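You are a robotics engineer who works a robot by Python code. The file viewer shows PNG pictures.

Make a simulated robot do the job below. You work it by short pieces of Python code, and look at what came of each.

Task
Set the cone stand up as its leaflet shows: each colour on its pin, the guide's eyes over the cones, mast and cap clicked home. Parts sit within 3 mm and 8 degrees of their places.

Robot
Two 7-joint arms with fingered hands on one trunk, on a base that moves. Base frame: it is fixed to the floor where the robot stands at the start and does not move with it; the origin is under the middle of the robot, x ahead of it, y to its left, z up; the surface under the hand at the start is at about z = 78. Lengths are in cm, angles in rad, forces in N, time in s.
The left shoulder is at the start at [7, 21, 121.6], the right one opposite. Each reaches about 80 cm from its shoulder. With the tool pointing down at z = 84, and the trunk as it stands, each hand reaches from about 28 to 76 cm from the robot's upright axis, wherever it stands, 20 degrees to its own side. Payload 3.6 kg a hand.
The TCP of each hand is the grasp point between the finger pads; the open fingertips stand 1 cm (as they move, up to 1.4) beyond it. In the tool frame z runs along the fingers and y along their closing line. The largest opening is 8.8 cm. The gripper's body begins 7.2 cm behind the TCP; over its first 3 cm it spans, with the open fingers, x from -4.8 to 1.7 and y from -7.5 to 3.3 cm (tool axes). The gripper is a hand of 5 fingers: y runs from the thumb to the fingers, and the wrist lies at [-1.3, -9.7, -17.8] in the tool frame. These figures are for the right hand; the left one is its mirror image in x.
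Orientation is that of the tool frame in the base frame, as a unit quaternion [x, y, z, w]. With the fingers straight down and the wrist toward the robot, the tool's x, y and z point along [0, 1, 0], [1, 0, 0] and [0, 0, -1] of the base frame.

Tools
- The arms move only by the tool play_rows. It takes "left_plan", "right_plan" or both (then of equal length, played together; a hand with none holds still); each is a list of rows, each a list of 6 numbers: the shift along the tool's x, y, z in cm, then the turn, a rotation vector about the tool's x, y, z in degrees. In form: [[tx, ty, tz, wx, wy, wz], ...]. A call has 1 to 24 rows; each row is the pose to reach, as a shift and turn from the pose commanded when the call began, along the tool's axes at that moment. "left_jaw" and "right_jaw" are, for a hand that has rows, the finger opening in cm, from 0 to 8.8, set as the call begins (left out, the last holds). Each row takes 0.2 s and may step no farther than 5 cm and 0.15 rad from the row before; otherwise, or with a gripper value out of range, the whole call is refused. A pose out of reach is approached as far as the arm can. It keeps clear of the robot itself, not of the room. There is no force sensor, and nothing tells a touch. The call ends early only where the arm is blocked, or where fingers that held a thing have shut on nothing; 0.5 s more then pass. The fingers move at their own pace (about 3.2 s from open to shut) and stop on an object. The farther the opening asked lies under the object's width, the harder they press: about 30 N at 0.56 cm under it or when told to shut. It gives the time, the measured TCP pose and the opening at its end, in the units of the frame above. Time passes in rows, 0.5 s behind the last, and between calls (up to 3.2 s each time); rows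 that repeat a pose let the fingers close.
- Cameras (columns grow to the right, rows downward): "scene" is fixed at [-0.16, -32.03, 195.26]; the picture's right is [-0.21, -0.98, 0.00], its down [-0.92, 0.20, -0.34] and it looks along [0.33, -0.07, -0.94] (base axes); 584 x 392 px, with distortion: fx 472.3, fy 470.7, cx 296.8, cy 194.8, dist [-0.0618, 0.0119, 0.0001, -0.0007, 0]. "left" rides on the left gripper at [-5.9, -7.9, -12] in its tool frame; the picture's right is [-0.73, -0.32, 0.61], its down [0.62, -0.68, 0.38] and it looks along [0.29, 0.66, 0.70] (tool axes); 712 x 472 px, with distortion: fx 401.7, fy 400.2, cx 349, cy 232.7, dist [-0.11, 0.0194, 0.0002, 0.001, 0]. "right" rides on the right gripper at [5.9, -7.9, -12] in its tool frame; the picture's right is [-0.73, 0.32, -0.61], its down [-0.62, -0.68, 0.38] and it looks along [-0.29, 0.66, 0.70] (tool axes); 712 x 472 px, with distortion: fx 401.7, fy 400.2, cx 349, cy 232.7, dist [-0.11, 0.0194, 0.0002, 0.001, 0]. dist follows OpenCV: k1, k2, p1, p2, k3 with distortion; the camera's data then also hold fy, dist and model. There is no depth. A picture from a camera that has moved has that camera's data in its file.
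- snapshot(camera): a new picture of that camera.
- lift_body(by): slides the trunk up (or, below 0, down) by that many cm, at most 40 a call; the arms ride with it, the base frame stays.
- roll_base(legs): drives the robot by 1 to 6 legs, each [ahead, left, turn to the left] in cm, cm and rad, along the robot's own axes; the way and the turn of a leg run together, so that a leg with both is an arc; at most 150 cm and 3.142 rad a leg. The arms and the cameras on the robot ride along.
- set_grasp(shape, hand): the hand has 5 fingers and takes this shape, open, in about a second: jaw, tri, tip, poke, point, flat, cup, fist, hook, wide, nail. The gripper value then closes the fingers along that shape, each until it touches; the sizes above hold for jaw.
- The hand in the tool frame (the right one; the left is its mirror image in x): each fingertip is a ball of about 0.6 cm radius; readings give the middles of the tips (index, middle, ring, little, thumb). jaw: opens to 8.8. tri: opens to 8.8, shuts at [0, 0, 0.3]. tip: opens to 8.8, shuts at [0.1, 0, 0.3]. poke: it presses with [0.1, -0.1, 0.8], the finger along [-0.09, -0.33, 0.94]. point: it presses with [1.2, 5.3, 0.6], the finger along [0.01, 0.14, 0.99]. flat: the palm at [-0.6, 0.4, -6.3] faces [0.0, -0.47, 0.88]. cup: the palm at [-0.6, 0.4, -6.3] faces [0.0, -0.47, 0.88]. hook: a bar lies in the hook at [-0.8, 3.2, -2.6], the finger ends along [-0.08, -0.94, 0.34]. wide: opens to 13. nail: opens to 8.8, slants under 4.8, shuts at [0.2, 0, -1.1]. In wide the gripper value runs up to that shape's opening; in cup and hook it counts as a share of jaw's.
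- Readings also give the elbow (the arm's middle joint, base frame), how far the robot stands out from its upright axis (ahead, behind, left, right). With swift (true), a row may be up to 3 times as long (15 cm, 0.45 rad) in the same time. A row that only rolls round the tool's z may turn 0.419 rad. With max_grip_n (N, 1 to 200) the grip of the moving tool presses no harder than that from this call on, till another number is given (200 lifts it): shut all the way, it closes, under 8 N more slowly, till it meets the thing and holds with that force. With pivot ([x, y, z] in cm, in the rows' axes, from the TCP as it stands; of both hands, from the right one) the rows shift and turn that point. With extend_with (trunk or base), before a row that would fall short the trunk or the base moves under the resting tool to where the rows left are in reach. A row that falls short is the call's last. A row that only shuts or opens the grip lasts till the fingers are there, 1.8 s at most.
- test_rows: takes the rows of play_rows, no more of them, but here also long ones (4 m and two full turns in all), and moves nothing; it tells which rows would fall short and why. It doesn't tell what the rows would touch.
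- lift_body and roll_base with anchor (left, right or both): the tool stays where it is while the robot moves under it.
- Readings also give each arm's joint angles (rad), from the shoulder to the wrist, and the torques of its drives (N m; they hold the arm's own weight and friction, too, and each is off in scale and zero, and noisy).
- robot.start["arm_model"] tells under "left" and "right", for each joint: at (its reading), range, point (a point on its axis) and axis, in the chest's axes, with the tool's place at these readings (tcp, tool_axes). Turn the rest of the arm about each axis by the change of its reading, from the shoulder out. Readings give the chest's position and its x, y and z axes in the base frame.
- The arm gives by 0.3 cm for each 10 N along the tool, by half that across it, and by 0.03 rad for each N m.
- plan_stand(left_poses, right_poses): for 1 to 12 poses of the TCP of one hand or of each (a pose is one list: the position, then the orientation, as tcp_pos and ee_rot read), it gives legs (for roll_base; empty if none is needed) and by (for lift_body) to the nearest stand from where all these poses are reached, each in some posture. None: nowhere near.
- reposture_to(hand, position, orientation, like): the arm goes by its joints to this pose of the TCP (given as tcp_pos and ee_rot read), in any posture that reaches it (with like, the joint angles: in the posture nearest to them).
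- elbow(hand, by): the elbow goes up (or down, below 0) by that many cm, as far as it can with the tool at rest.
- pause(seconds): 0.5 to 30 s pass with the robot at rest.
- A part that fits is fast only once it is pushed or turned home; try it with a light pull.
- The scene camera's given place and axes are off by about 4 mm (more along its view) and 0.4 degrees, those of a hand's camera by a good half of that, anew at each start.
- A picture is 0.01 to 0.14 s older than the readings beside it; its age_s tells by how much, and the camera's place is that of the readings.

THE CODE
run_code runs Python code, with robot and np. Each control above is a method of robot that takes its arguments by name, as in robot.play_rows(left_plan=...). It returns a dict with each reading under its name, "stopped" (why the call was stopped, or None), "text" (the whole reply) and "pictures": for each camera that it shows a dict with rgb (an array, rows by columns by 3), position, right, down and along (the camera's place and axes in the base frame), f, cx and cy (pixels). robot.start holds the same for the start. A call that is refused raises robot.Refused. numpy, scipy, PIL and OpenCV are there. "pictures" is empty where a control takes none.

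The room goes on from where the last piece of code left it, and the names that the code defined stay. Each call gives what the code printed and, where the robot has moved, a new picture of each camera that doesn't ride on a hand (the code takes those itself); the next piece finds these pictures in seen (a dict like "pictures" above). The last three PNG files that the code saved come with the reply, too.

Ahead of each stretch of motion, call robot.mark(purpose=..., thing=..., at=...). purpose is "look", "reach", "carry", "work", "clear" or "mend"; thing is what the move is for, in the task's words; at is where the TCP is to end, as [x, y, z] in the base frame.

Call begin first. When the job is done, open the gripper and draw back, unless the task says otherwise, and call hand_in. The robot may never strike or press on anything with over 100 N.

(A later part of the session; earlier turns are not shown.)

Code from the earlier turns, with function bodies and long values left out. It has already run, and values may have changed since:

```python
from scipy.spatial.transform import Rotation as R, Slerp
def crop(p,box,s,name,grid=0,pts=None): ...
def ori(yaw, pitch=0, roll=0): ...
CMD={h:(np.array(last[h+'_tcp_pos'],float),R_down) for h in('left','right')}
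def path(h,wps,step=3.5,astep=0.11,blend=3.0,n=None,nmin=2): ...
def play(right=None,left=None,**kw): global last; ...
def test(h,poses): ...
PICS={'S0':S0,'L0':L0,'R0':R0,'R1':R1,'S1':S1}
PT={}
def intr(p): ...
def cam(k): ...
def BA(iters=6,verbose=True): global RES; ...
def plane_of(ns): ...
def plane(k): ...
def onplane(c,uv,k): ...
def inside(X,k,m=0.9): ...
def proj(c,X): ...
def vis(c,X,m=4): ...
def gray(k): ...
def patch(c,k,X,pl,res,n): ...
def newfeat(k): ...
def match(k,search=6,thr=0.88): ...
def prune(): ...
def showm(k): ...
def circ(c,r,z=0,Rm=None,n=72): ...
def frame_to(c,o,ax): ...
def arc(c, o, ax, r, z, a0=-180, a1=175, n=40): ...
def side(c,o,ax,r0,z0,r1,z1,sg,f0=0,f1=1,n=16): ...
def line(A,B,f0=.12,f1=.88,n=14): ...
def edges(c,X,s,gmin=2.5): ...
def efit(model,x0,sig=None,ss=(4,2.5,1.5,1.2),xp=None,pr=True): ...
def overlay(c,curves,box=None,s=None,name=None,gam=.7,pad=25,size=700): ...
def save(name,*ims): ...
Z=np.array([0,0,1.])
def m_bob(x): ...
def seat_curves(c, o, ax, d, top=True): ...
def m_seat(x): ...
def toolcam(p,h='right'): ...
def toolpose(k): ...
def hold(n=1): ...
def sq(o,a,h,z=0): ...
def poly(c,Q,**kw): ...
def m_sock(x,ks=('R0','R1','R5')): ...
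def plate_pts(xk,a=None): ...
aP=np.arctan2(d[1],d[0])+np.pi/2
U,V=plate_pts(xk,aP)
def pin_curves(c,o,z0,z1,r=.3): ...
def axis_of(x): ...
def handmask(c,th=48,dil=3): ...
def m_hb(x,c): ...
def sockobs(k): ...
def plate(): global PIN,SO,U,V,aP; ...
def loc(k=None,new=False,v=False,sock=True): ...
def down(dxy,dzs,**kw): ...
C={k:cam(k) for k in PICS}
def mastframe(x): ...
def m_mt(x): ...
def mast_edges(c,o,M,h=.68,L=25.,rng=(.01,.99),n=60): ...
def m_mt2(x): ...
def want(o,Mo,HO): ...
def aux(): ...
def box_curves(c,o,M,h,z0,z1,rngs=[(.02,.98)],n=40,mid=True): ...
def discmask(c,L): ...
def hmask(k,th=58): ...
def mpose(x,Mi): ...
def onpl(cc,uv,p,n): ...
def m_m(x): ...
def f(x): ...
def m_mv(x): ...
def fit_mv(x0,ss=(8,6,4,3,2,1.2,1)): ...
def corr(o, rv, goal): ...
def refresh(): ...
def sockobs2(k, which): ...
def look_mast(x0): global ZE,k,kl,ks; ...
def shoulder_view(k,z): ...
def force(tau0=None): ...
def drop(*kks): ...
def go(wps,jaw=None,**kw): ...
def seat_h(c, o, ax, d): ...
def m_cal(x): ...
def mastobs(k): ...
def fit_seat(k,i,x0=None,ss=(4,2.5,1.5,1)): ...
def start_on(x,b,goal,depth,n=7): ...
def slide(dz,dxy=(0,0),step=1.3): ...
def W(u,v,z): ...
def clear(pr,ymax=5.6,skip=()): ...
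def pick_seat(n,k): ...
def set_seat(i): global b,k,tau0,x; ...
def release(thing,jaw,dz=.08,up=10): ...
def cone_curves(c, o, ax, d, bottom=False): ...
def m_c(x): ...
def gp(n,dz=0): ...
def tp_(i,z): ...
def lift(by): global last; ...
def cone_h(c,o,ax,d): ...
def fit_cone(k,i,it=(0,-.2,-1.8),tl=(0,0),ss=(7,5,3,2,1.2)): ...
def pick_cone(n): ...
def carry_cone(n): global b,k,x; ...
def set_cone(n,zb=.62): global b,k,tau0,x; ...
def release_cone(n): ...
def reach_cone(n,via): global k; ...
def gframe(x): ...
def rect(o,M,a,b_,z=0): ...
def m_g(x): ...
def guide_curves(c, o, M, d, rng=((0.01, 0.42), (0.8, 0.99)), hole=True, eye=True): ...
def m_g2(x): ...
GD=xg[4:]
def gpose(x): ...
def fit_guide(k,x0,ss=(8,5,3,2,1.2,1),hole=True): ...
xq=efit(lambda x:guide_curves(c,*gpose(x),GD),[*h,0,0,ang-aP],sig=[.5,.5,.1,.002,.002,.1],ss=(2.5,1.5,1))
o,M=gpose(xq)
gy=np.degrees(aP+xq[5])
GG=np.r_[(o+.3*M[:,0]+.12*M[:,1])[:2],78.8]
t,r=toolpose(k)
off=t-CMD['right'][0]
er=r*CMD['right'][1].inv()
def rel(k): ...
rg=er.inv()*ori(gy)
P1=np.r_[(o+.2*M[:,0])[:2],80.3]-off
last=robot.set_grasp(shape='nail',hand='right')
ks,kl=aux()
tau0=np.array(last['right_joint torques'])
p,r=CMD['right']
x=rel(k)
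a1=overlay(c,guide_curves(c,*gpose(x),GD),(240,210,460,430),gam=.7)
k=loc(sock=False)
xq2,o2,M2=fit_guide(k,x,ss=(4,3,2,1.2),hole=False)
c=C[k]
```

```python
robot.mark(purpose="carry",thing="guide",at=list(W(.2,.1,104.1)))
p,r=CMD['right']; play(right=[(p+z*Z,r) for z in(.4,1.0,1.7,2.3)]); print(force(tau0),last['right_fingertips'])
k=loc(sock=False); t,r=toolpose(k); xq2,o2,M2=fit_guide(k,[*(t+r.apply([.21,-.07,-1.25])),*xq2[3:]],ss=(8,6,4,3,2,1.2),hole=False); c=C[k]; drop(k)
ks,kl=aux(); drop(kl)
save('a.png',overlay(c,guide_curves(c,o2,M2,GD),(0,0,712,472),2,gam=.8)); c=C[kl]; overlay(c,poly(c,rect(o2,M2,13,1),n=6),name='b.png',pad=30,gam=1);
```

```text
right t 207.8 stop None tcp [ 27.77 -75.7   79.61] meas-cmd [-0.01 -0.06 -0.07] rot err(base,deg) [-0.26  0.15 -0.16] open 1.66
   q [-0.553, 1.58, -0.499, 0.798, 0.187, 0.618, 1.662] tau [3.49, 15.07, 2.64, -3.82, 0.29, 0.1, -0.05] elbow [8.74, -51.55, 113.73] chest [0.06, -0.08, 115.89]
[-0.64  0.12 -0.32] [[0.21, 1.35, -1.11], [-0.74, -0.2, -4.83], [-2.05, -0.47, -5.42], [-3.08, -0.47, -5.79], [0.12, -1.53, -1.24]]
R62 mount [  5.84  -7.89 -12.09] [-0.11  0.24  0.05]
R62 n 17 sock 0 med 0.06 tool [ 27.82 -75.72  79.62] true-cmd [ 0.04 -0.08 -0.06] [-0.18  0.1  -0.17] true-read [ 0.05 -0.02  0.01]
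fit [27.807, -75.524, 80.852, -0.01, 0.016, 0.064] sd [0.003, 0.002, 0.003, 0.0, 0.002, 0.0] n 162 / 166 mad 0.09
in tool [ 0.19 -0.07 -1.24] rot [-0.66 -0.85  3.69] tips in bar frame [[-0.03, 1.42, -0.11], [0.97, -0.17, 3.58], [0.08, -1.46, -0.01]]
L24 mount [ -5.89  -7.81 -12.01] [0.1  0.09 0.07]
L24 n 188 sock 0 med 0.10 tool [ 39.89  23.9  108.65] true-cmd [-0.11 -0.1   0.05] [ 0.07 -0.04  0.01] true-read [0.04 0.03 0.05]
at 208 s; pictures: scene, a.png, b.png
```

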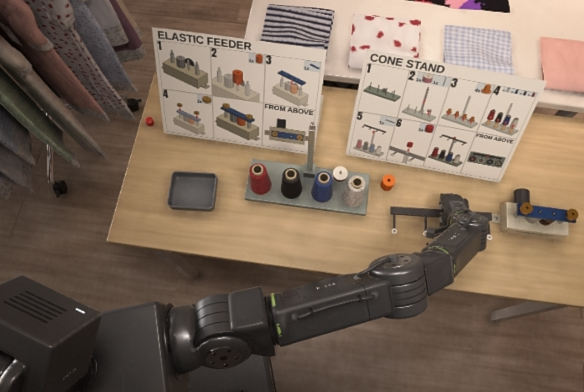

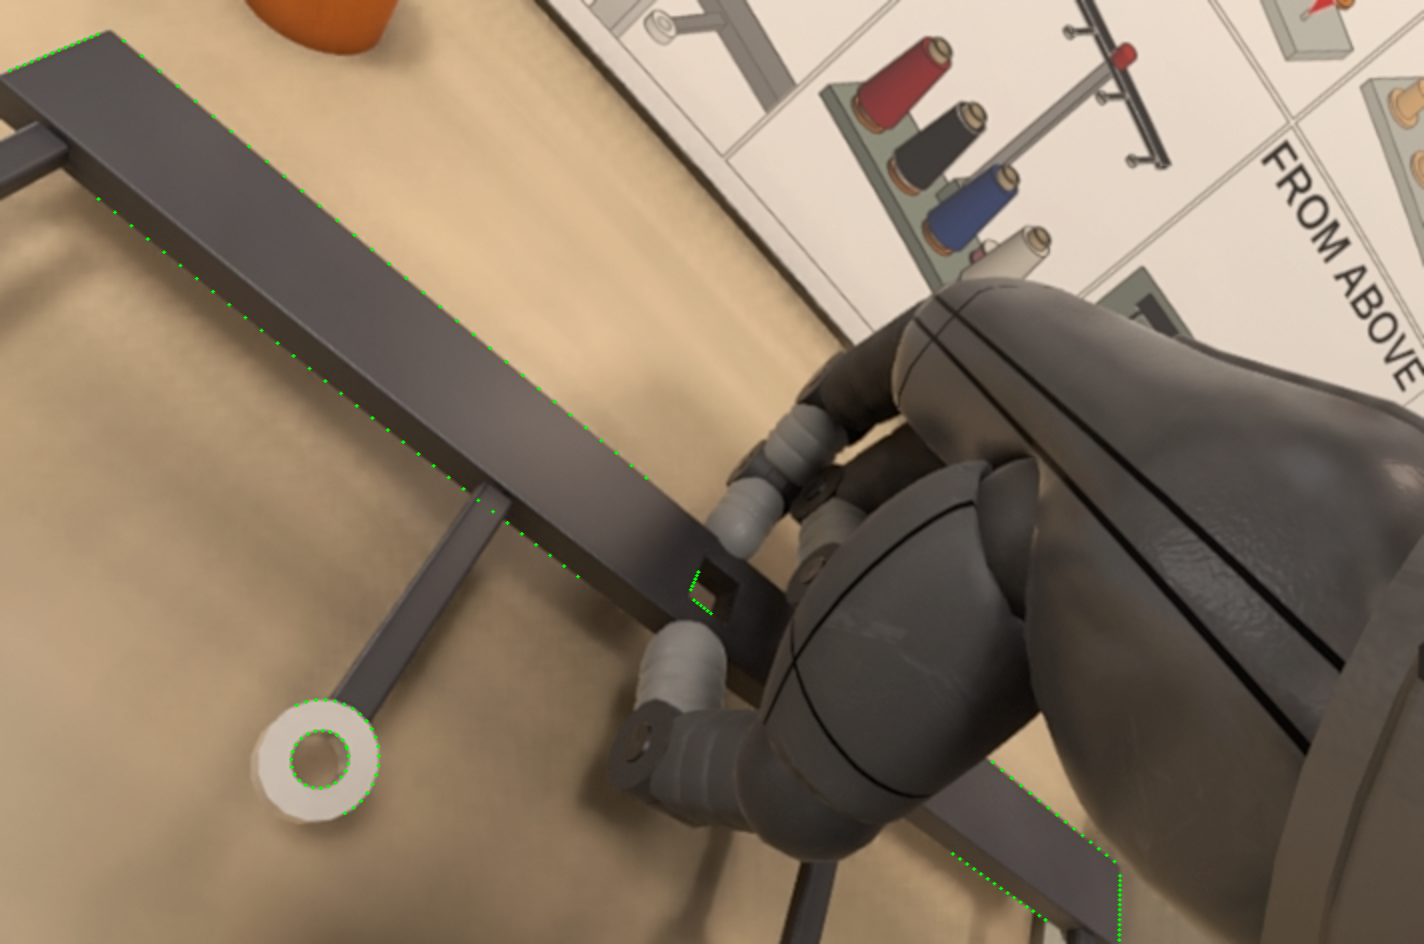

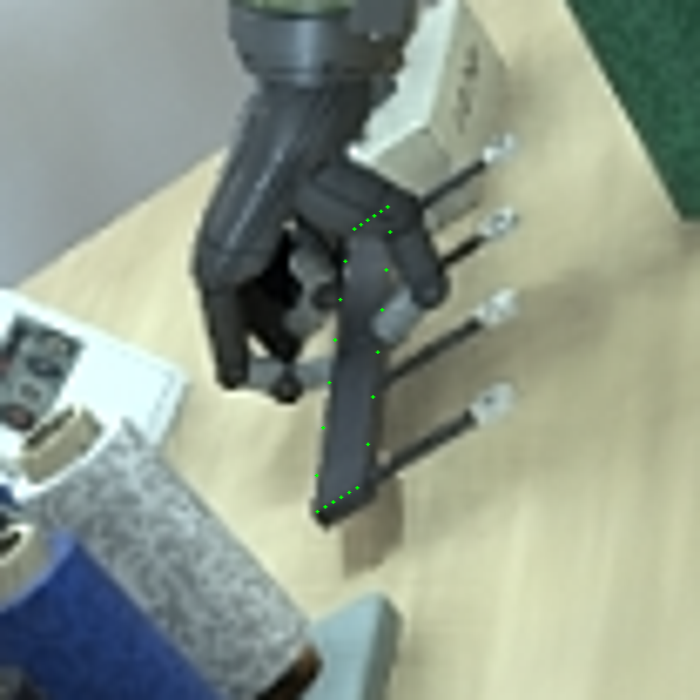

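```python
it0=r.inv().apply(o2-t); ro0=xq2[3:].copy()
last=robot.pause(seconds=1.2); print(last['right_fingertips'])
k=loc(sock=False); t,r=toolpose(k); xq2,o2,M2=fit_guide(k,xq2,ss=(4,3,2,1.2),hole=False); drop(k)
print('creep',r.inv().apply(o2-t)-it0,np.degrees(xq2[3:]-ro0))
HG=(r.inv().apply(o2-t),r.inv()*R.from_matrix(M2)); TOP=SO+24*Z+[.05,-.01,0]
pg,rg=want(TOP+(.8+1.5)*Z,R.from_matrix(np.c_[U,V,Z]),HG); p,r0=CMD['right']
w=[(p+2*Z,r0,.5),(p+16*Z-4*U+1*V,r0),(W(16,-2.5,pg[2]+1.3),rg),(pg+1.3*Z+2*U,rg),(pg,rg,.45)]
pr=path('right',w,step=3.0,blend=4); print(len(pr)); test('right',pr[:23]+[(pg-4*Z,rg)])
print(np.array([(p_+r_.apply(HG[0])-SO)@np.c_[U,V,Z] for p_,r_ in pr]).T)
```

```text
[[0.21, 1.35, -1.11], [-0.74, -0.2, -4.83], [-2.05, -0.47, -5.42], [-3.08, -0.47, -5.79], [0.12, -1.53, -1.24]]
R63 mount [  5.88  -7.89 -12.07] [-0.14  0.1   0.06]
R63 n 17 sock 0 med 0.06 tool [ 27.84 -75.76  79.67] true-cmd [ 0.06 -0.12 -0.  ] [-0.14  0.09 -0.17] true-read [ 0.05 -0.03  0.01]
fit [27.825, -75.563, 80.908, -0.01, 0.015, 0.065] sd [0.003, 0.002, 0.003, 0.0, 0.002, 0.0] n 162 / 166 mad 0.09
in tool [ 0.19 -0.06 -1.23] rot [-0.63 -0.85  3.71] tips in bar frame [[-0.03, 1.42, -0.11], [0.97, -0.17, 3.58], [0.08, -1.47, -0.01]]
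creep [0. 0. 0.] [-0.01 -0.04  0.02]
21
right hand would fall short: row 17, 18, 19, 20, 21, 22 (row 17: joint 2, 7 at its end (1 is at the shoulder); short by 1.1 cm and 0.0 rad; another posture of the arm reaches the last pose; with extend_with the robot looks for a place from which the rows are in reach)
right fingertips at the last pose, as now bent (base frame): [[47.5, -45.6, 104.8], [45.7, -45.9, 108.4], [45.1, -47.2, 109.0], [44.6, -48.1, 109.4], [44.8, -44.6, 104.8]]
[[34.83 34.58 34.03 33.26 32.44 31.56 30.26 28.5  26.34 24.14 21.93 19.73 17.46 14.95 12.2   9.27  6.33  3.71  1.65  0.37 -0.01]
 [-7.06 -7.   -6.86 -6.67 -6.46 -6.24 -5.93 -5.52 -5.02 -4.51 -4.   -3.48 -2.97 -2.44 -1.89 -1.33 -0.77 -0.31 -0.03  0.05  0.05]
 [-1.19  0.6   3.01  5.8   8.67 11.49 14.05 16.3  18.28 20.24 22.19 24.14 25.92 27.07 27.58 27.6  27.6  27.47 27.12 26.54 26.3 ]]
at 209 s; pictures: scene
```

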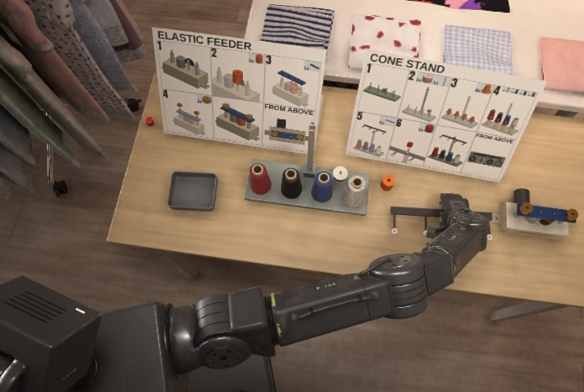

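```python
for h in(10,14,18,22):
    w=[(W(17,-2.5,pg[2]+1.3-h),rg),(pg+(1.3-h)*Z+2*U,rg),(pg-h*Z,rg,.45)]
    pr=path('right',w,step=3.0,blend=4); print(h,len(pr)); test('right',pr[:22]+[(pg-(4+h)*Z,rg),(pg+(2-h)*Z,rg)])
```

```text
10 18
every row is in reach
right fingertips at the last pose, as now bent (base frame): [[47.5, -45.6, 100.8], [45.7, -45.9, 104.4], [45.1, -47.2, 105.0], [44.6, -48.1, 105.4], [44.9, -44.6, 100.8]]
14 17
every row is in reach
right fingertips at the last pose, as now bent (base frame): [[47.5, -45.6, 96.8], [45.7, -46.0, 100.4], [45.1, -47.2, 101.0], [44.6, -48.1, 101.4], [44.9, -44.6, 96.8]]
18 16
every row is in reach
right fingertips at the last pose, as now bent (base frame): [[47.5, -45.6, 92.8], [45.7, -46.0, 96.4], [45.1, -47.2, 97.0], [44.6, -48.1, 97.4], [44.9, -44.7, 92.8]]
22 15
every row is in reach
right fingertips at the last pose, as now bent (base frame): [[47.5, -45.6, 88.8], [45.7, -46.0, 92.4], [45.1, -47.2, 93.0], [44.6, -48.1, 93.4], [44.9, -44.7, 88.8]]
at 209 s; pictures: scene
```

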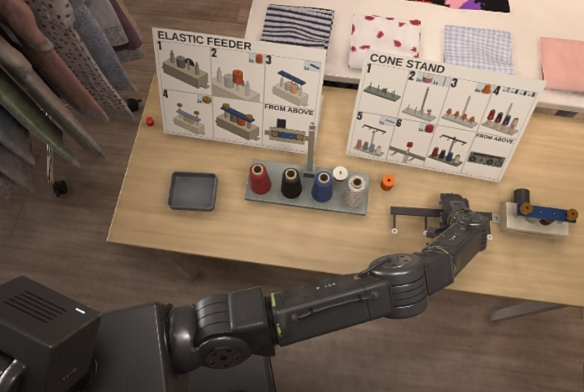

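```python
robot.mark(purpose="carry",thing="guide",at=list(pg-3.5*Z))
lift(16); assert last['right_opening']>1.2
w=[(W(17,-2.5,pg[2]+1.3),rg),(pg+1.3*Z+2*U,rg),(pg,rg,.45)]
go(w,step=2.8,blend=4); print(last['right_fingertips'])
def look_guide(new=False):
    global k,xq2,o2,M2,ks,kl,HG
    k=loc(sock=False,new=new); t,r=toolpose(k); x0=[*(t+r.apply(HG[0])),*((r*HG[1])*R.from_matrix(np.c_[U,V,Z]).inv()).as_rotvec()]
    xq2,o2,M2=fit_guide(k,x0,ss=(8,6,4,3,2,1.2),hole=False); HG=(r.inv().apply(o2-t),r.inv()*R.from_matrix(M2))
look_guide(True); ks,kl=aux(); c=C[k]
def tenon(c,T): return poly(c,sq(T,aP,.39),n=5)+poly(c,sq(T-2*Z,aP,.69),n=5)
save('a.png',overlay(c,guide_curves(c,o2,M2,GD)+tenon(c,TOP),(0,0,712,472),2,gam=.9))
save('b.png',overlay(c,tenon(c,TOP)+poly(c,rect(o2,M2,.44,.44),n=4),gam=.9),overlay(C[kl],tenon(C[kl],TOP),gam=1))
```

```text
left t 211.6 stop None tcp [ 39.88  23.86 124.66] meas-cmd [-0.12 -0.14  0.06] rot err(base,deg) [ 0.07  0.09 -0.03] open 8.78
   q [1.784, 1.587, -1.672, 2.063, 2.608, -0.951, -1.122] tau [4.61, -0.82, 3.92, 0.76, 0.55, 0.17, 0.35] elbow [9.32, 51.74, 132.49] chest [0.2, -0.11, 131.87]
right t 211.6 stop None tcp [ 27.73 -75.89  95.57] meas-cmd [-0.05 -0.25 -0.11] rot err(base,deg) [-0.1   0.13 -0.16] open 1.66
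   q [-0.56, 1.576, -0.487, 0.796, 0.182, 0.618, 1.665] tau [2.57, 15.24, 2.2, -3.58, 0.4, 0.05, -0.11] elbow [8.67, -51.95, 129.55] chest [0.2, -0.11, 131.87]
rows 17
right t 215.6 stop None tcp [ 46.27 -45.32 107.65] meas-cmd [ 0.01 -0.06 -0.01] rot err(base,deg) [-0.14  0.21 -0.22] open 1.61
   q [-0.361, 2.096, -0.25, 1.993, 0.864, -0.469, 1.515] tau [8.03, 9.93, 4.18, -1.99, -0.22, 0.22, -0.09] elbow [15.03, -47.68, 144.65] chest [0.24, -0.04, 132.04]
[[0.21, 1.35, -1.11], [-0.74, -0.2, -4.83], [-2.05, -0.47, -5.42], [-3.08, -0.47, -5.79], [0.17, -1.6, -1.17]]
R64 mount [  6.01  -7.79 -12.07] [-0.04  0.15  0.04]
R64 n 83 sock 0 med 0.09 tool [ 46.35 -45.31 107.67] true-cmd [ 0.1  -0.06  0.  ] [-0.18  0.18 -0.25] true-read [0.08 0.01 0.02]
fit [46.332, -45.116, 108.896, 0.004, -0.0, -0.004] sd [0.003, 0.002, 0.004, 0.001, 0.002, 0.0] n 160 / 166 mad 0.13
in tool [ 0.19 -0.07 -1.23] rot [-0.08  0.24 -0.24] tips in bar frame [[-0.03, 1.43, -0.1], [0.95, -0.16, 3.6], [0.03, -1.53, -0.07]]
L25 mount [ -5.92  -7.96 -12.11] [-0.04  0.04  0.06]
L25 n 194 sock 0 med 0.11 tool [ 39.93  23.97 124.69] true-cmd [-0.07 -0.03  0.09] [ 0.04 -0.01  0.02] true-read [-0.02  0.1  -0.03]
at 216 s; pictures: scene, a.png, b.png
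```

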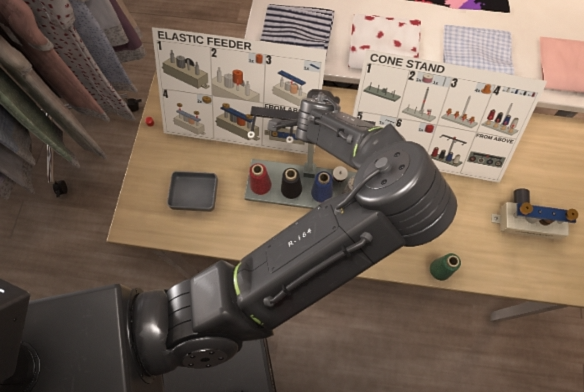

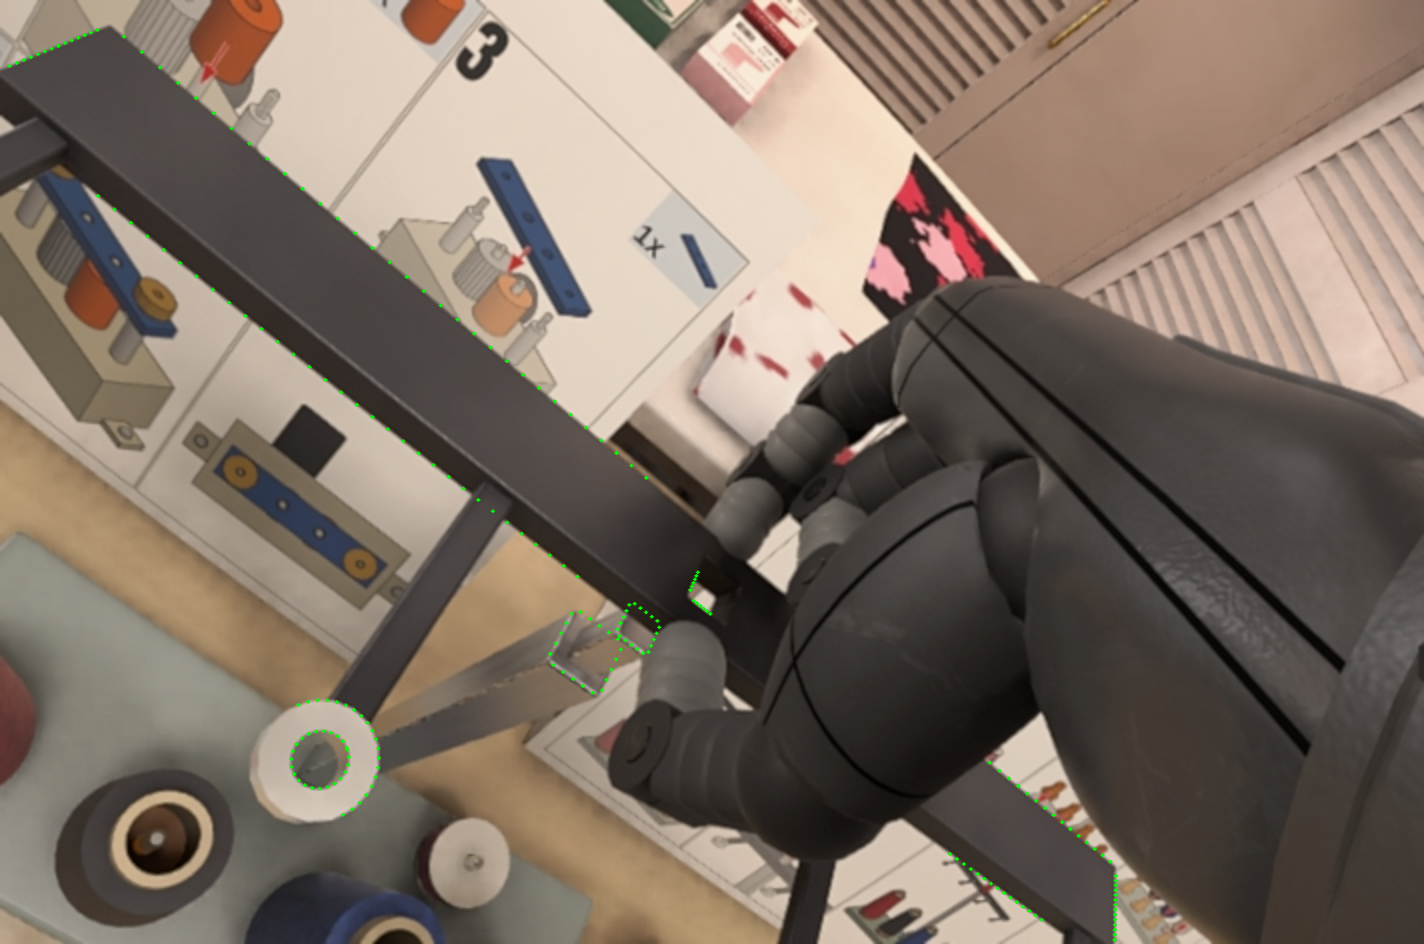

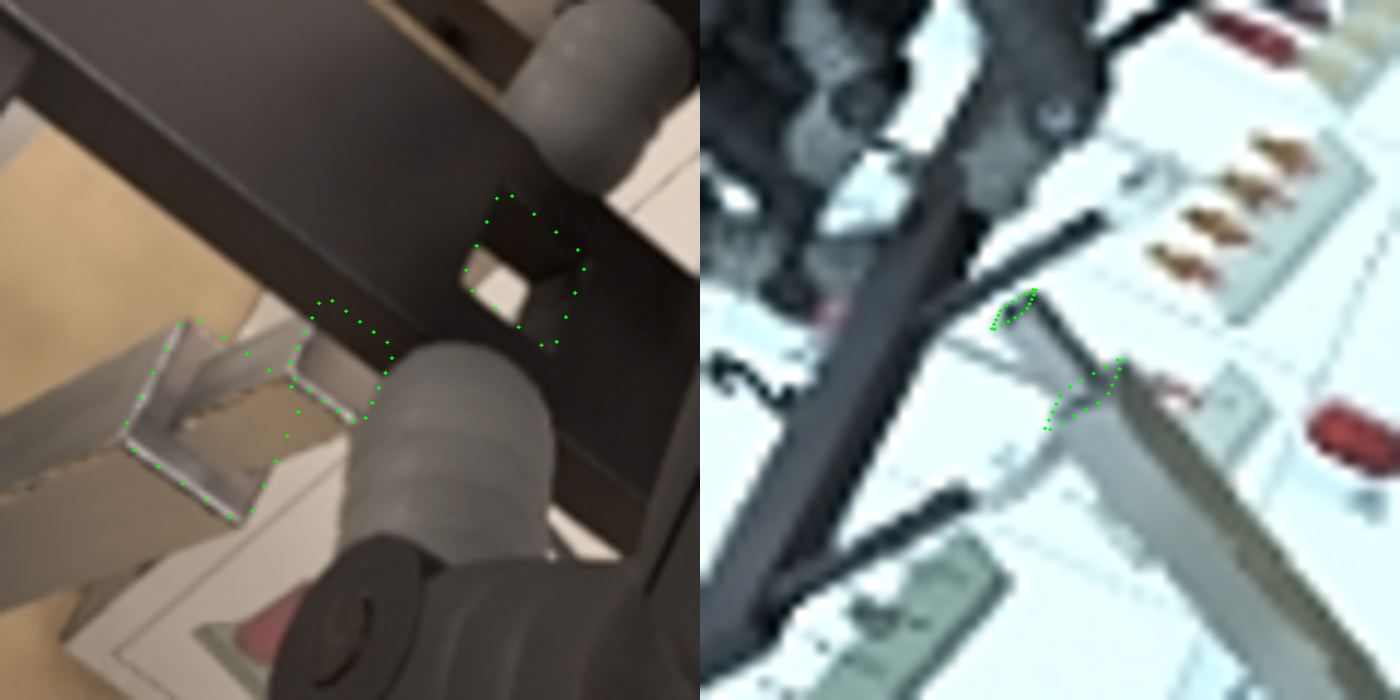

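```python
def fit_top(k,z=None):
    c=C[k]; Mg=np.c_[U,V,Z]; z=SO[2]+24 if z is None else z
    def mod(x):
        T=np.r_[x[:2],z]; Q=sq(T-2*Z-.02*Z,aP,.68); M_=Mg.copy(); M_[:,2]=(T-SO)/24
        return box_curves(c,T-24*M_[:,2],M_,.667,0,22,[(.5,.985)],n=80,mid=False)+[(c,line(Q[0],Q[1])),(c,line(Q[3],Q[0]))]
    x=efit(mod,TOP[:2],sig=[.1,.1],ss=(2,1.5,1.2)); return np.r_[x,z]
T=fit_top(k); hb=o2-.78*M2[:,2]; print('tenon - hole',(T-hb)@np.c_[U,V,Z],T-TOP)
pg,rg=corr(hb,xq2[3:],T+.25*Z); play(right=path('right',[(pg,rg)],n=4))
look_guide(); T2=fit_top(k); hb=o2-.78*M2[:,2]; print('tenon - hole',(T2-hb)@np.c_[U,V,Z],T2-T); c=C[k]
save('b.png',overlay(c,tenon(c,T2)+poly(c,rect(o2,M2,.44,.44,-.78),n=4),gam=.7),crop(c,(270,250,390,367),6,'c.png')[:700])
```

```text
fit [46.218, -45.104] sd [0.004, 0.005] n 103 / 104 mad 0.12
tenon - hole [ 0.03 -0.11 -1.51] [-0.02 -0.04  0.  ]
right t 216.8 stop None tcp [ 46.27 -45.2  106.44] meas-cmd [0.13 0.05 0.04] rot err(base,deg) [ 0.08  0.04 -0.04] open 1.54
   q [-0.393, 2.053, -0.225, 1.984, 0.819, -0.485, 1.517] tau [7.23, 10.09, 4.61, -2.01, -0.27, 0.06, -0.04] elbow [14.81, -48.53, 143.57] chest [0.24, -0.06, 132.04]
R65 mount [  5.89  -7.92 -11.97] [ 0.1   0.18 -0.17]
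R65 n 82 sock 0 med 0.10 tool [ 46.26 -45.24 106.41] true-cmd [0.12 0.01 0.  ] [0.07 0.15 0.06] true-read [-0.01 -0.04 -0.03]
fit [46.16, -45.004, 107.591, -0.01, -0.04, 0.013] sd [0.003, 0.002, 0.004, 0.001, 0.002, 0.0] n 155 / 166 mad 0.10
in tool [ 0.2  -0.16 -1.18] rot [2.35 0.24 0.72] tips in bar frame [[-0.0, 1.51, -0.12], [0.96, 0.07, 3.64], [-0.03, -1.46, -0.08]]
fit [46.207, -45.09] sd [0.004, 0.005] n 97 / 104 mad 0.14
tenon - hole [ 0.07  0.04 -0.21] [-0.01  0.01  0.  ]
at 217 s; pictures: scene, c.png, b.png
```

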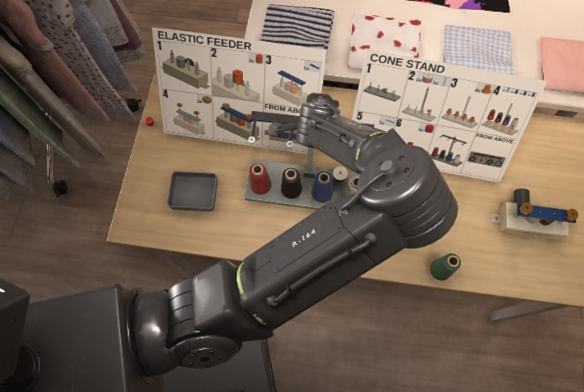

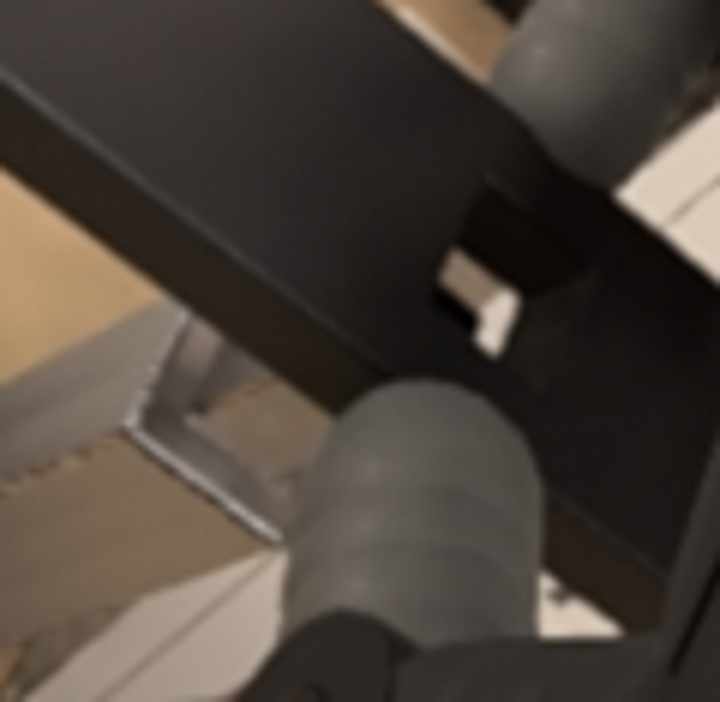

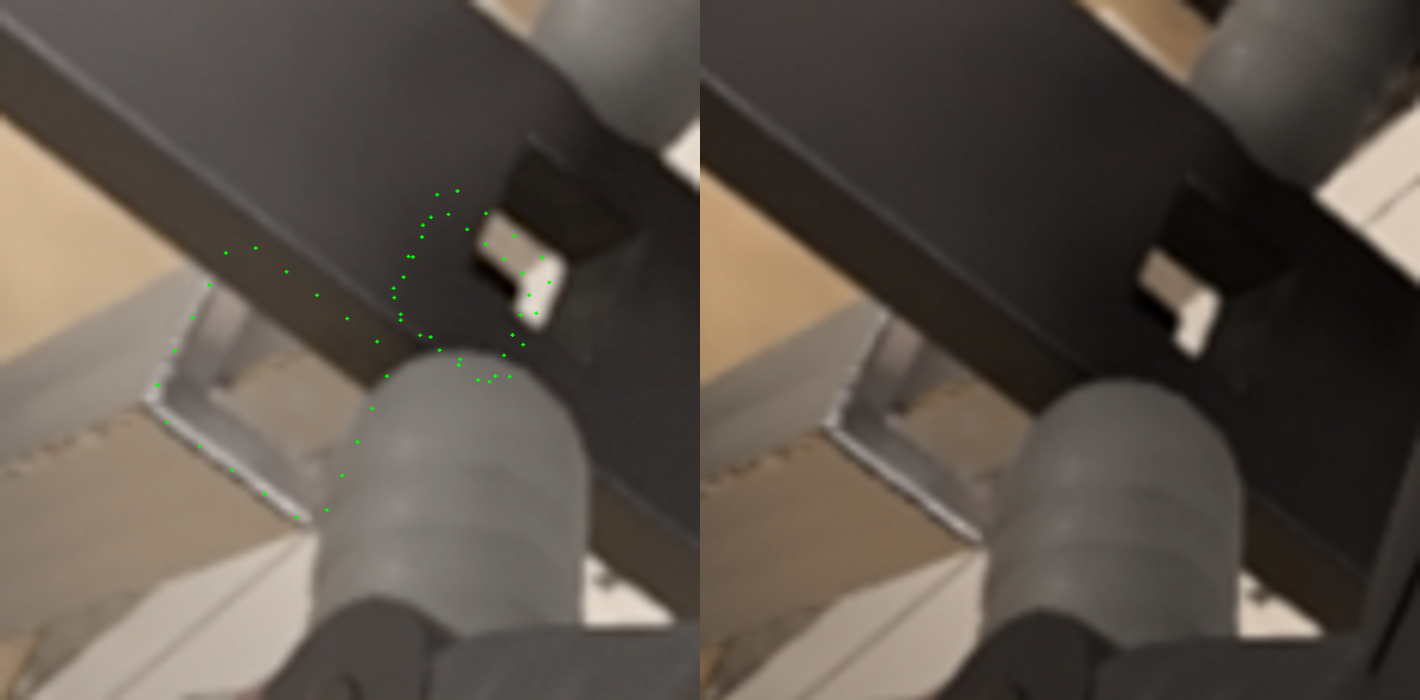

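```python
tau0=np.array(last['right_joint torques'])
pg,rg=corr(hb,xq2[3:],T2); play(right=[(pg+z*Z,rg) for z in(.2,.15,.03,-.12,-.3)]); print(force(tau0),last['right_fingertips'])
look_guide(); T2=fit_top(k); hb=o2-.78*M2[:,2]; print('tenon - hole',(T2-hb)@np.c_[U,V,Z],T2-T); c=C[k]
save('b.png',overlay(c,tenon(c,T2)+poly(c,rect(o2,M2,.44,.44,-.78),n=4),gam=.7),overlay(c,guide_curves(c,o2,M2,GD),(0,0,580,580)))
```

```text
right t 218.4 stop None tcp [ 46.17 -45.44 105.9 ] meas-cmd [ 0.03 -0.12  0.01] rot err(base,deg) [0.01 0.21 0.02] open 1.6
   q [-0.452, 2.098, -0.201, 1.955, 0.901, -0.456, 1.491] tau [8.39, 10.03, 3.85, -2.04, -0.23, 0.01, -0.08] elbow [16.04, -47.79, 143.99] chest [0.24, -0.03, 132.04]
[ 2.49  0.04 -2.38] [[0.21, 1.35, -1.11], [-0.74, -0.2, -4.83], [-2.05, -0.47, -5.42], [-3.08, -0.47, -5.79], [0.23, -1.62, -1.06]]
R66 mount [  5.99  -7.87 -11.97] [-0.06  0.15 -0.04]
R66 n 77 sock 0 med 0.09 tool [ 46.26 -45.38 105.93] true-cmd [ 0.12 -0.06  0.03] [0.01 0.12 0.1 ] true-read [0.09 0.06 0.03]
fit [46.266, -45.158, 107.382, 0.031, 0.009, -0.003] sd [0.005, 0.009, 0.012, 0.002, 0.004, 0.001] n 75 / 166 mad 0.22
in tool [ 0.21 -0.11 -1.45] rot [-1.06  1.48 -0.15] tips in bar frame [[0.01, 1.46, -0.36], [0.88, -0.04, 3.4], [-0.0, -1.51, -0.37]]
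fit [46.215, -45.106] sd [0.004, 0.005] n 95 / 104 mad 0.12
tenon - hole [-0.01 -0.05  0.  ] [-0. -0.  0.]
at 218 s; pictures: scene, b.png
```

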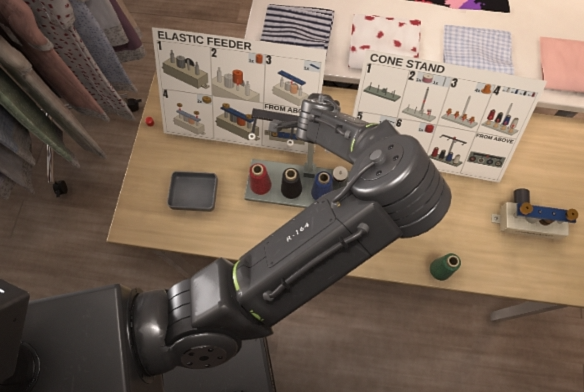

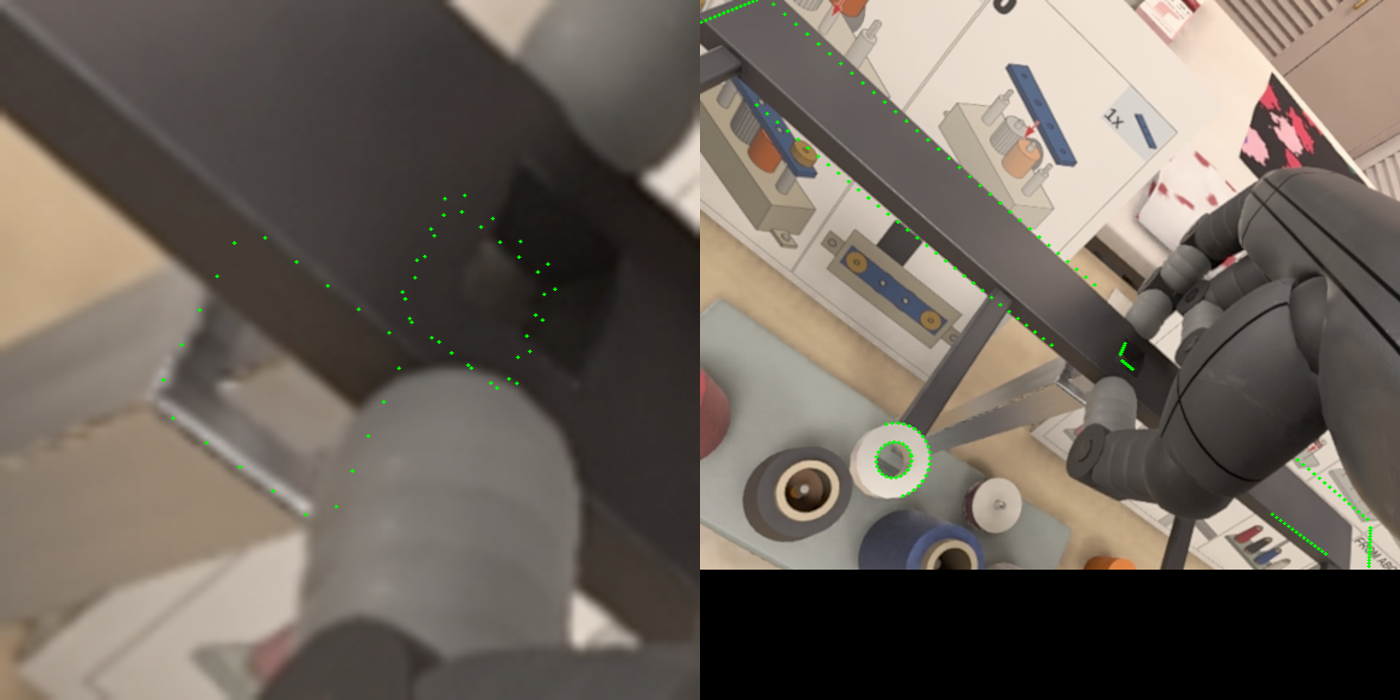

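```python
def score(c,cv):
    s=0
    for cc,X in cv:
        e=edges(c,X,1.2); s+=((e[2]>.3)&(np.abs(((proj(c,X)-e[0])*e[1]).sum(1))<.5)).sum()
    return s
def robust_guide(k,xc):
    global xq2,o2,M2,HG
    c=C[k]; best=None
    for a in(-6,-3,0,3,6):
        for bb in(-3,0,3):
            x0=np.array(xc,float); x0[3:6]+=np.radians(a)*V+np.radians(bb)*U
            x=efit(lambda x:guide_curves(c,*gpose(x),GD,hole=False),x0,sig=[.2,.2,.2,.1,.1,.1],ss=(8,5,3,1.5),pr=False); s=score(c,guide_curves(c,*gpose(x),GD,hole=False))
            if best is None or s>best[0]: best=(s,x)
    print('score',best[0]); xq2,o2,M2=fit_guide(k,best[1],ss=(1.5,),hole=False); t,r=toolpose(k); HG=(r.inv().apply(o2-t),r.inv()*R.from_matrix(M2))
t,r=toolpose(k); robust_guide(k,[*(t+r.apply([.2,-.16,-1.2])),0,0,0]); hb=o2-.78*M2[:,2]; print('tenon - hole',(T2-hb)@np.c_[U,V,Z])
save('b.png',overlay(c,tenon(c,T2)+poly(c,rect(o2,M2,.44,.44,0),n=4),gam=.5),overlay(c,guide_curves(c,o2,M2,GD),(0,0,580,580)))
```

```text
score 149
fit [46.233, -45.172, 107.156, 0.075, 0.003, -0.009] sd [0.003, 0.003, 0.004, 0.001, 0.001, 0.0] n 151 / 166 mad 0.09
in tool [ 0.19 -0.13 -1.23] rot [-1.6   3.96 -0.5 ] tips in bar frame [[-0.02, 1.48, -0.12], [0.69, -0.05, 3.66], [-0.02, -1.49, -0.16]]
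tenon - hole [-0.   -0.02  0.23]
at 218 s; pictures: b.png
```

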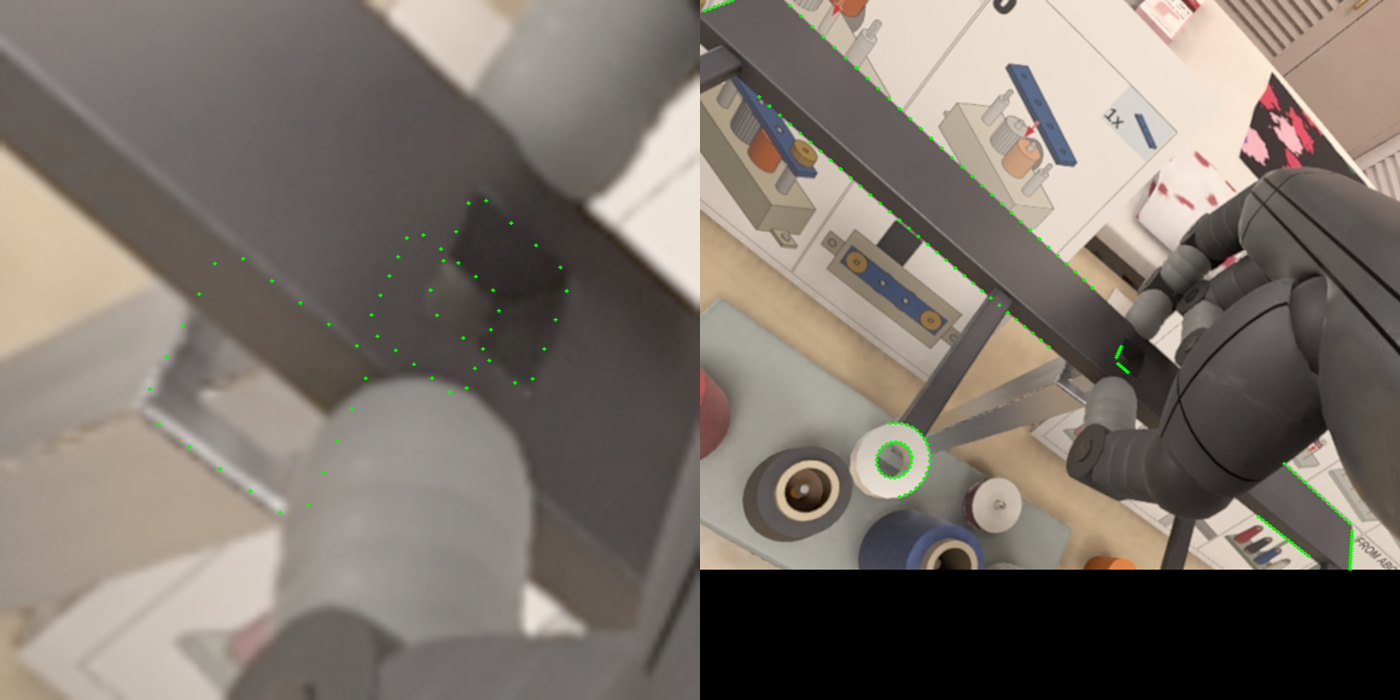

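```python
p0,r0=CMD['right']; pg,rg=corr(hb,xq2[3:],T2); sl=Slerp([0,1],R.concatenate([r0,rg]))
play(right=[((p0+pg-.27*Z)/2,sl(.5))]+[(pg-z*Z,rg) for z in(.4,.7,1.1,1.5,1.8,1.97)]); print(force(tau0),last['right_fingertips'])
k=loc(sock=False); t,r=toolpose(k); c=C[k]; robust_guide(k,[*(t+r.apply(HG[0])),0,0,0]); hb=o2-.78*M2[:,2]; print('tenon - hole',(T2-hb)@np.c_[U,V,Z])
save('b.png',overlay(c,tenon(c,T2)+poly(c,rect(o2,M2,.44,.44,0),n=4),gam=.7),overlay(c,guide_curves(c,o2,M2,GD),(0,0,580,580)))
```

```text
right t 220.1 stop None tcp [ 46.03 -45.47 104.14] meas-cmd [-0.1  -0.12 -0.03] rot err(base,deg) [-0.08 -0.18  0.15] open 1.6
   q [-0.525, 2.021, -0.117, 1.972, 0.745, -0.579, 1.539] tau [7.65, 9.2, 3.5, -2.18, -0.31, -0.25, -0.14] elbow [16.05, -48.99, 141.75] chest [0.25, -0.02, 132.04]
[ 1.57  1.37 -0.19] [[0.21, 1.35, -1.11], [-0.74, -0.2, -4.83], [-2.05, -0.47, -5.42], [-3.08, -0.47, -5.79], [0.23, -1.62, -1.06]]
R67 mount [  6.04  -7.74 -12.08] [0.09 0.27 0.17]
R67 n 86 sock 0 med 0.11 tool [ 46.17 -45.43 104.2 ] true-cmd [ 0.04 -0.08  0.03] [ 0.01 -0.18  0.12] true-read [0.14 0.04 0.06]
score 145
fit [46.146, -45.104, 105.401, 0.001, -0.004, -0.006] sd [0.003, 0.003, 0.004, 0.001, 0.002, 0.0] n 148 / 166 mad 0.11
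in tool [ 0.22 -0.13 -1.22] rot [ 0.21  0.11 -0.33] tips in bar frame [[0.0, 1.48, -0.11], [0.72, -0.06, 3.66], [0.02, -1.49, -0.16]]
tenon - hole [-0.02  0.06  1.98]
at 220 s; pictures: scene, b.png
```

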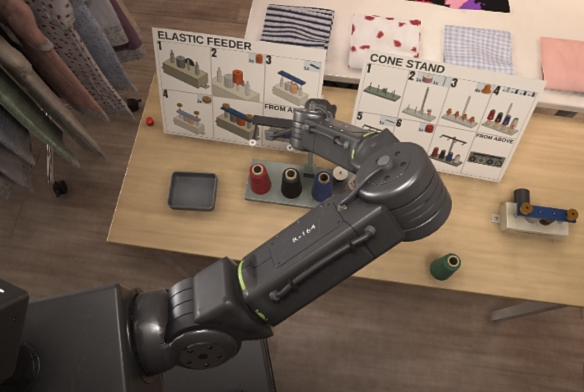

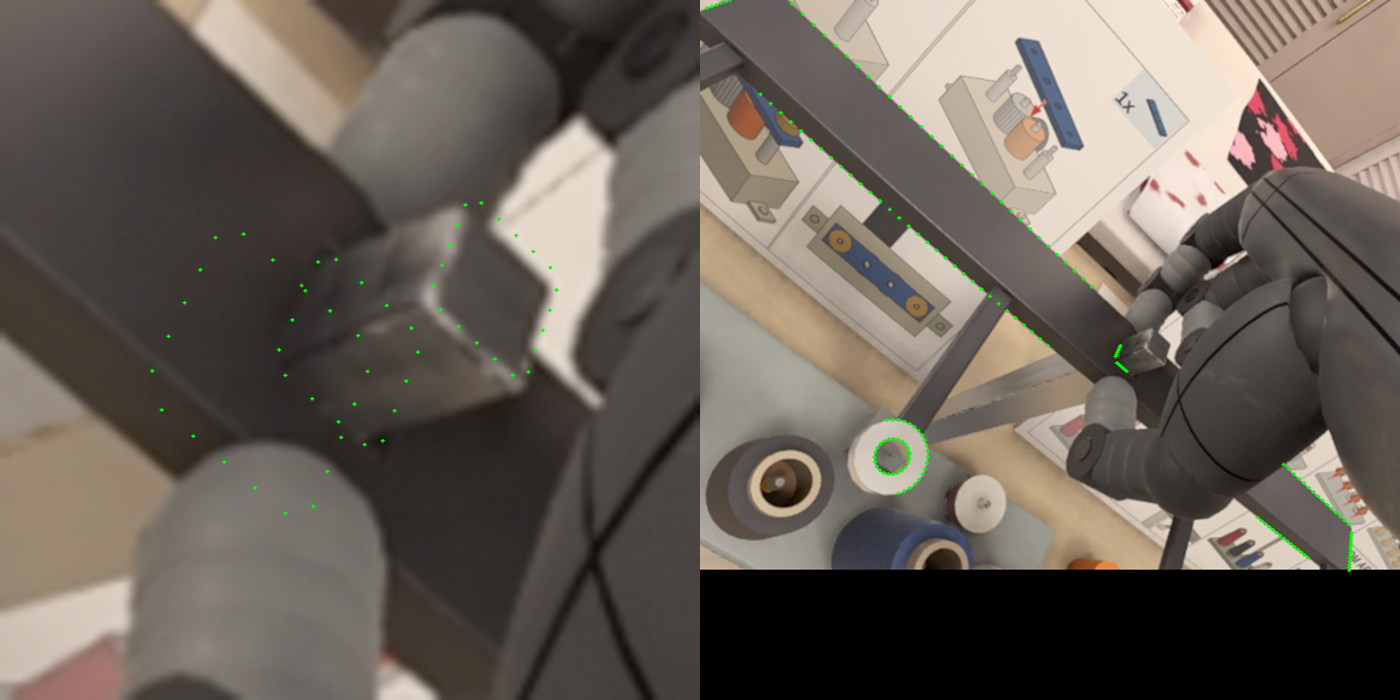

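```python
p,r=CMD['right']; robot.mark(purpose="clear",thing="guide",at=list(p+7*Z))
play(right=[(p+.04*V,r)]*3,right_jaw=4.4)
go([(p+4*Z,r),(p+6.5*Z-2*U,ori(-14))],step=2.2,blend=1)
k=loc(sock=False); c=C[k]; ks,kl=aux(); drop(kl)
robust_guide(k,[*(T2-1.2*Z),0,0,0]); print(o2-T2); TOP=fit_top(k)
save('a.png',overlay(c,guide_curves(c,o2,M2,GD)+tenon(c,TOP),(0,0,712,472),2,gam=.9))
for q in('R2','R3','R33','R37','L0'): C[q]=cam(q)
def cap_curves(c,o,ax,d,a=(-85,85)):
    # o: bottom centre; d: radius, height of the rim's outline
    return [(c,arc(c,o,ax,d[0],0,*a,24)),(c,arc(c,o,ax,d[2],d[1],100,260,24))]+[(c,side(c,o,ax,d[0],0,d[0],d[1],s,.1,.75,8)) for s in(1,-1)]
def m_cap(x): return [e for q in('R2','R3','R33','R37','L0') for e in cap_curves(C[q],x[:3],Z,x[3:])]
xcap=efit(m_cap,[*PT['cap'][:2],78.03,.9,1.6,.85],ss=(4,2.5,1.5,1))
save('b.png',*[overlay(C[q],m_cap(xcap),size=460,pad=10) for q in('R2','R3','R37')])
```

```text
right t 222.1 stop None tcp [ 46.16 -45.49 104.07] meas-cmd [-0.   -0.13 -0.1 ] rot err(base,deg) [-0.08 -0.18  0.15] open 4.36
   q [-0.532, 2.021, -0.112, 1.97, 0.744, -0.581, 1.541] tau [7.7, 9.71, 4.26, -1.52, -0.22, 0.05, -0.07] elbow [15.9, -48.93, 141.57] chest [0.24, -0.04, 132.04]
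rows 5
right t 223.6 stop None tcp [ 46.92 -43.64 110.78] meas-cmd [ 0.12 -0.17  0.11] rot err(base,deg) [-0.07  0.09 -0.22] open 4.36
   q [-0.328, 2.231, -0.269, 2.011, 1.031, -0.363, 1.388] tau [8.08, 10.16, 3.45, -2.11, -0.07, 0.27, -0.13] elbow [15.52, -45.82, 148.57] chest [0.24, -0.03, 132.02]
R68 mount [  5.79  -7.82 -12.08] [-0.06  0.24 -0.03]
R68 n 117 sock 0 med 0.07 tool [ 46.88 -43.65 110.71] true-cmd [ 0.08 -0.18  0.05] [-0.04  0.16 -0.18] true-read [-0.04 -0.01 -0.07]
L26 mount [ -5.91  -7.96 -12.1 ] [-0.04  0.03  0.07]
L26 n 196 sock 0 med 0.12 tool [ 39.93  23.99 124.69] true-cmd [-0.07 -0.01  0.09] [ 0.02 -0.01  0.01] true-read [-0.02  0.11 -0.04]
score 118
fit [46.17, -45.104, 105.425, -0.005, 0.004, -0.007] sd [0.019, 0.009, 0.047, 0.002, 0.009, 0.002] n 130 / 166 mad 0.10
in tool [-1.58 -0.32  5.29] rot [-0.09 -0.35 -0.42] tips in bar frame [[-1.9, 2.95, 6.47], [-0.81, -0.11, 9.27], [-1.34, -2.78, 6.43]]
[-0.05  0.   -1.18]
fit [46.275, -45.205] sd [0.008, 0.015] n 73 / 104 mad 0.12
fit [70.791, -4.669, 78.059, 1.067, 1.809, 1.046] sd [0.01, 0.002, 0.01, 0.003, 0.011, 0.008] n 319 / 320 mad 0.13
at 224 s; pictures: scene, a.png, b.png
```

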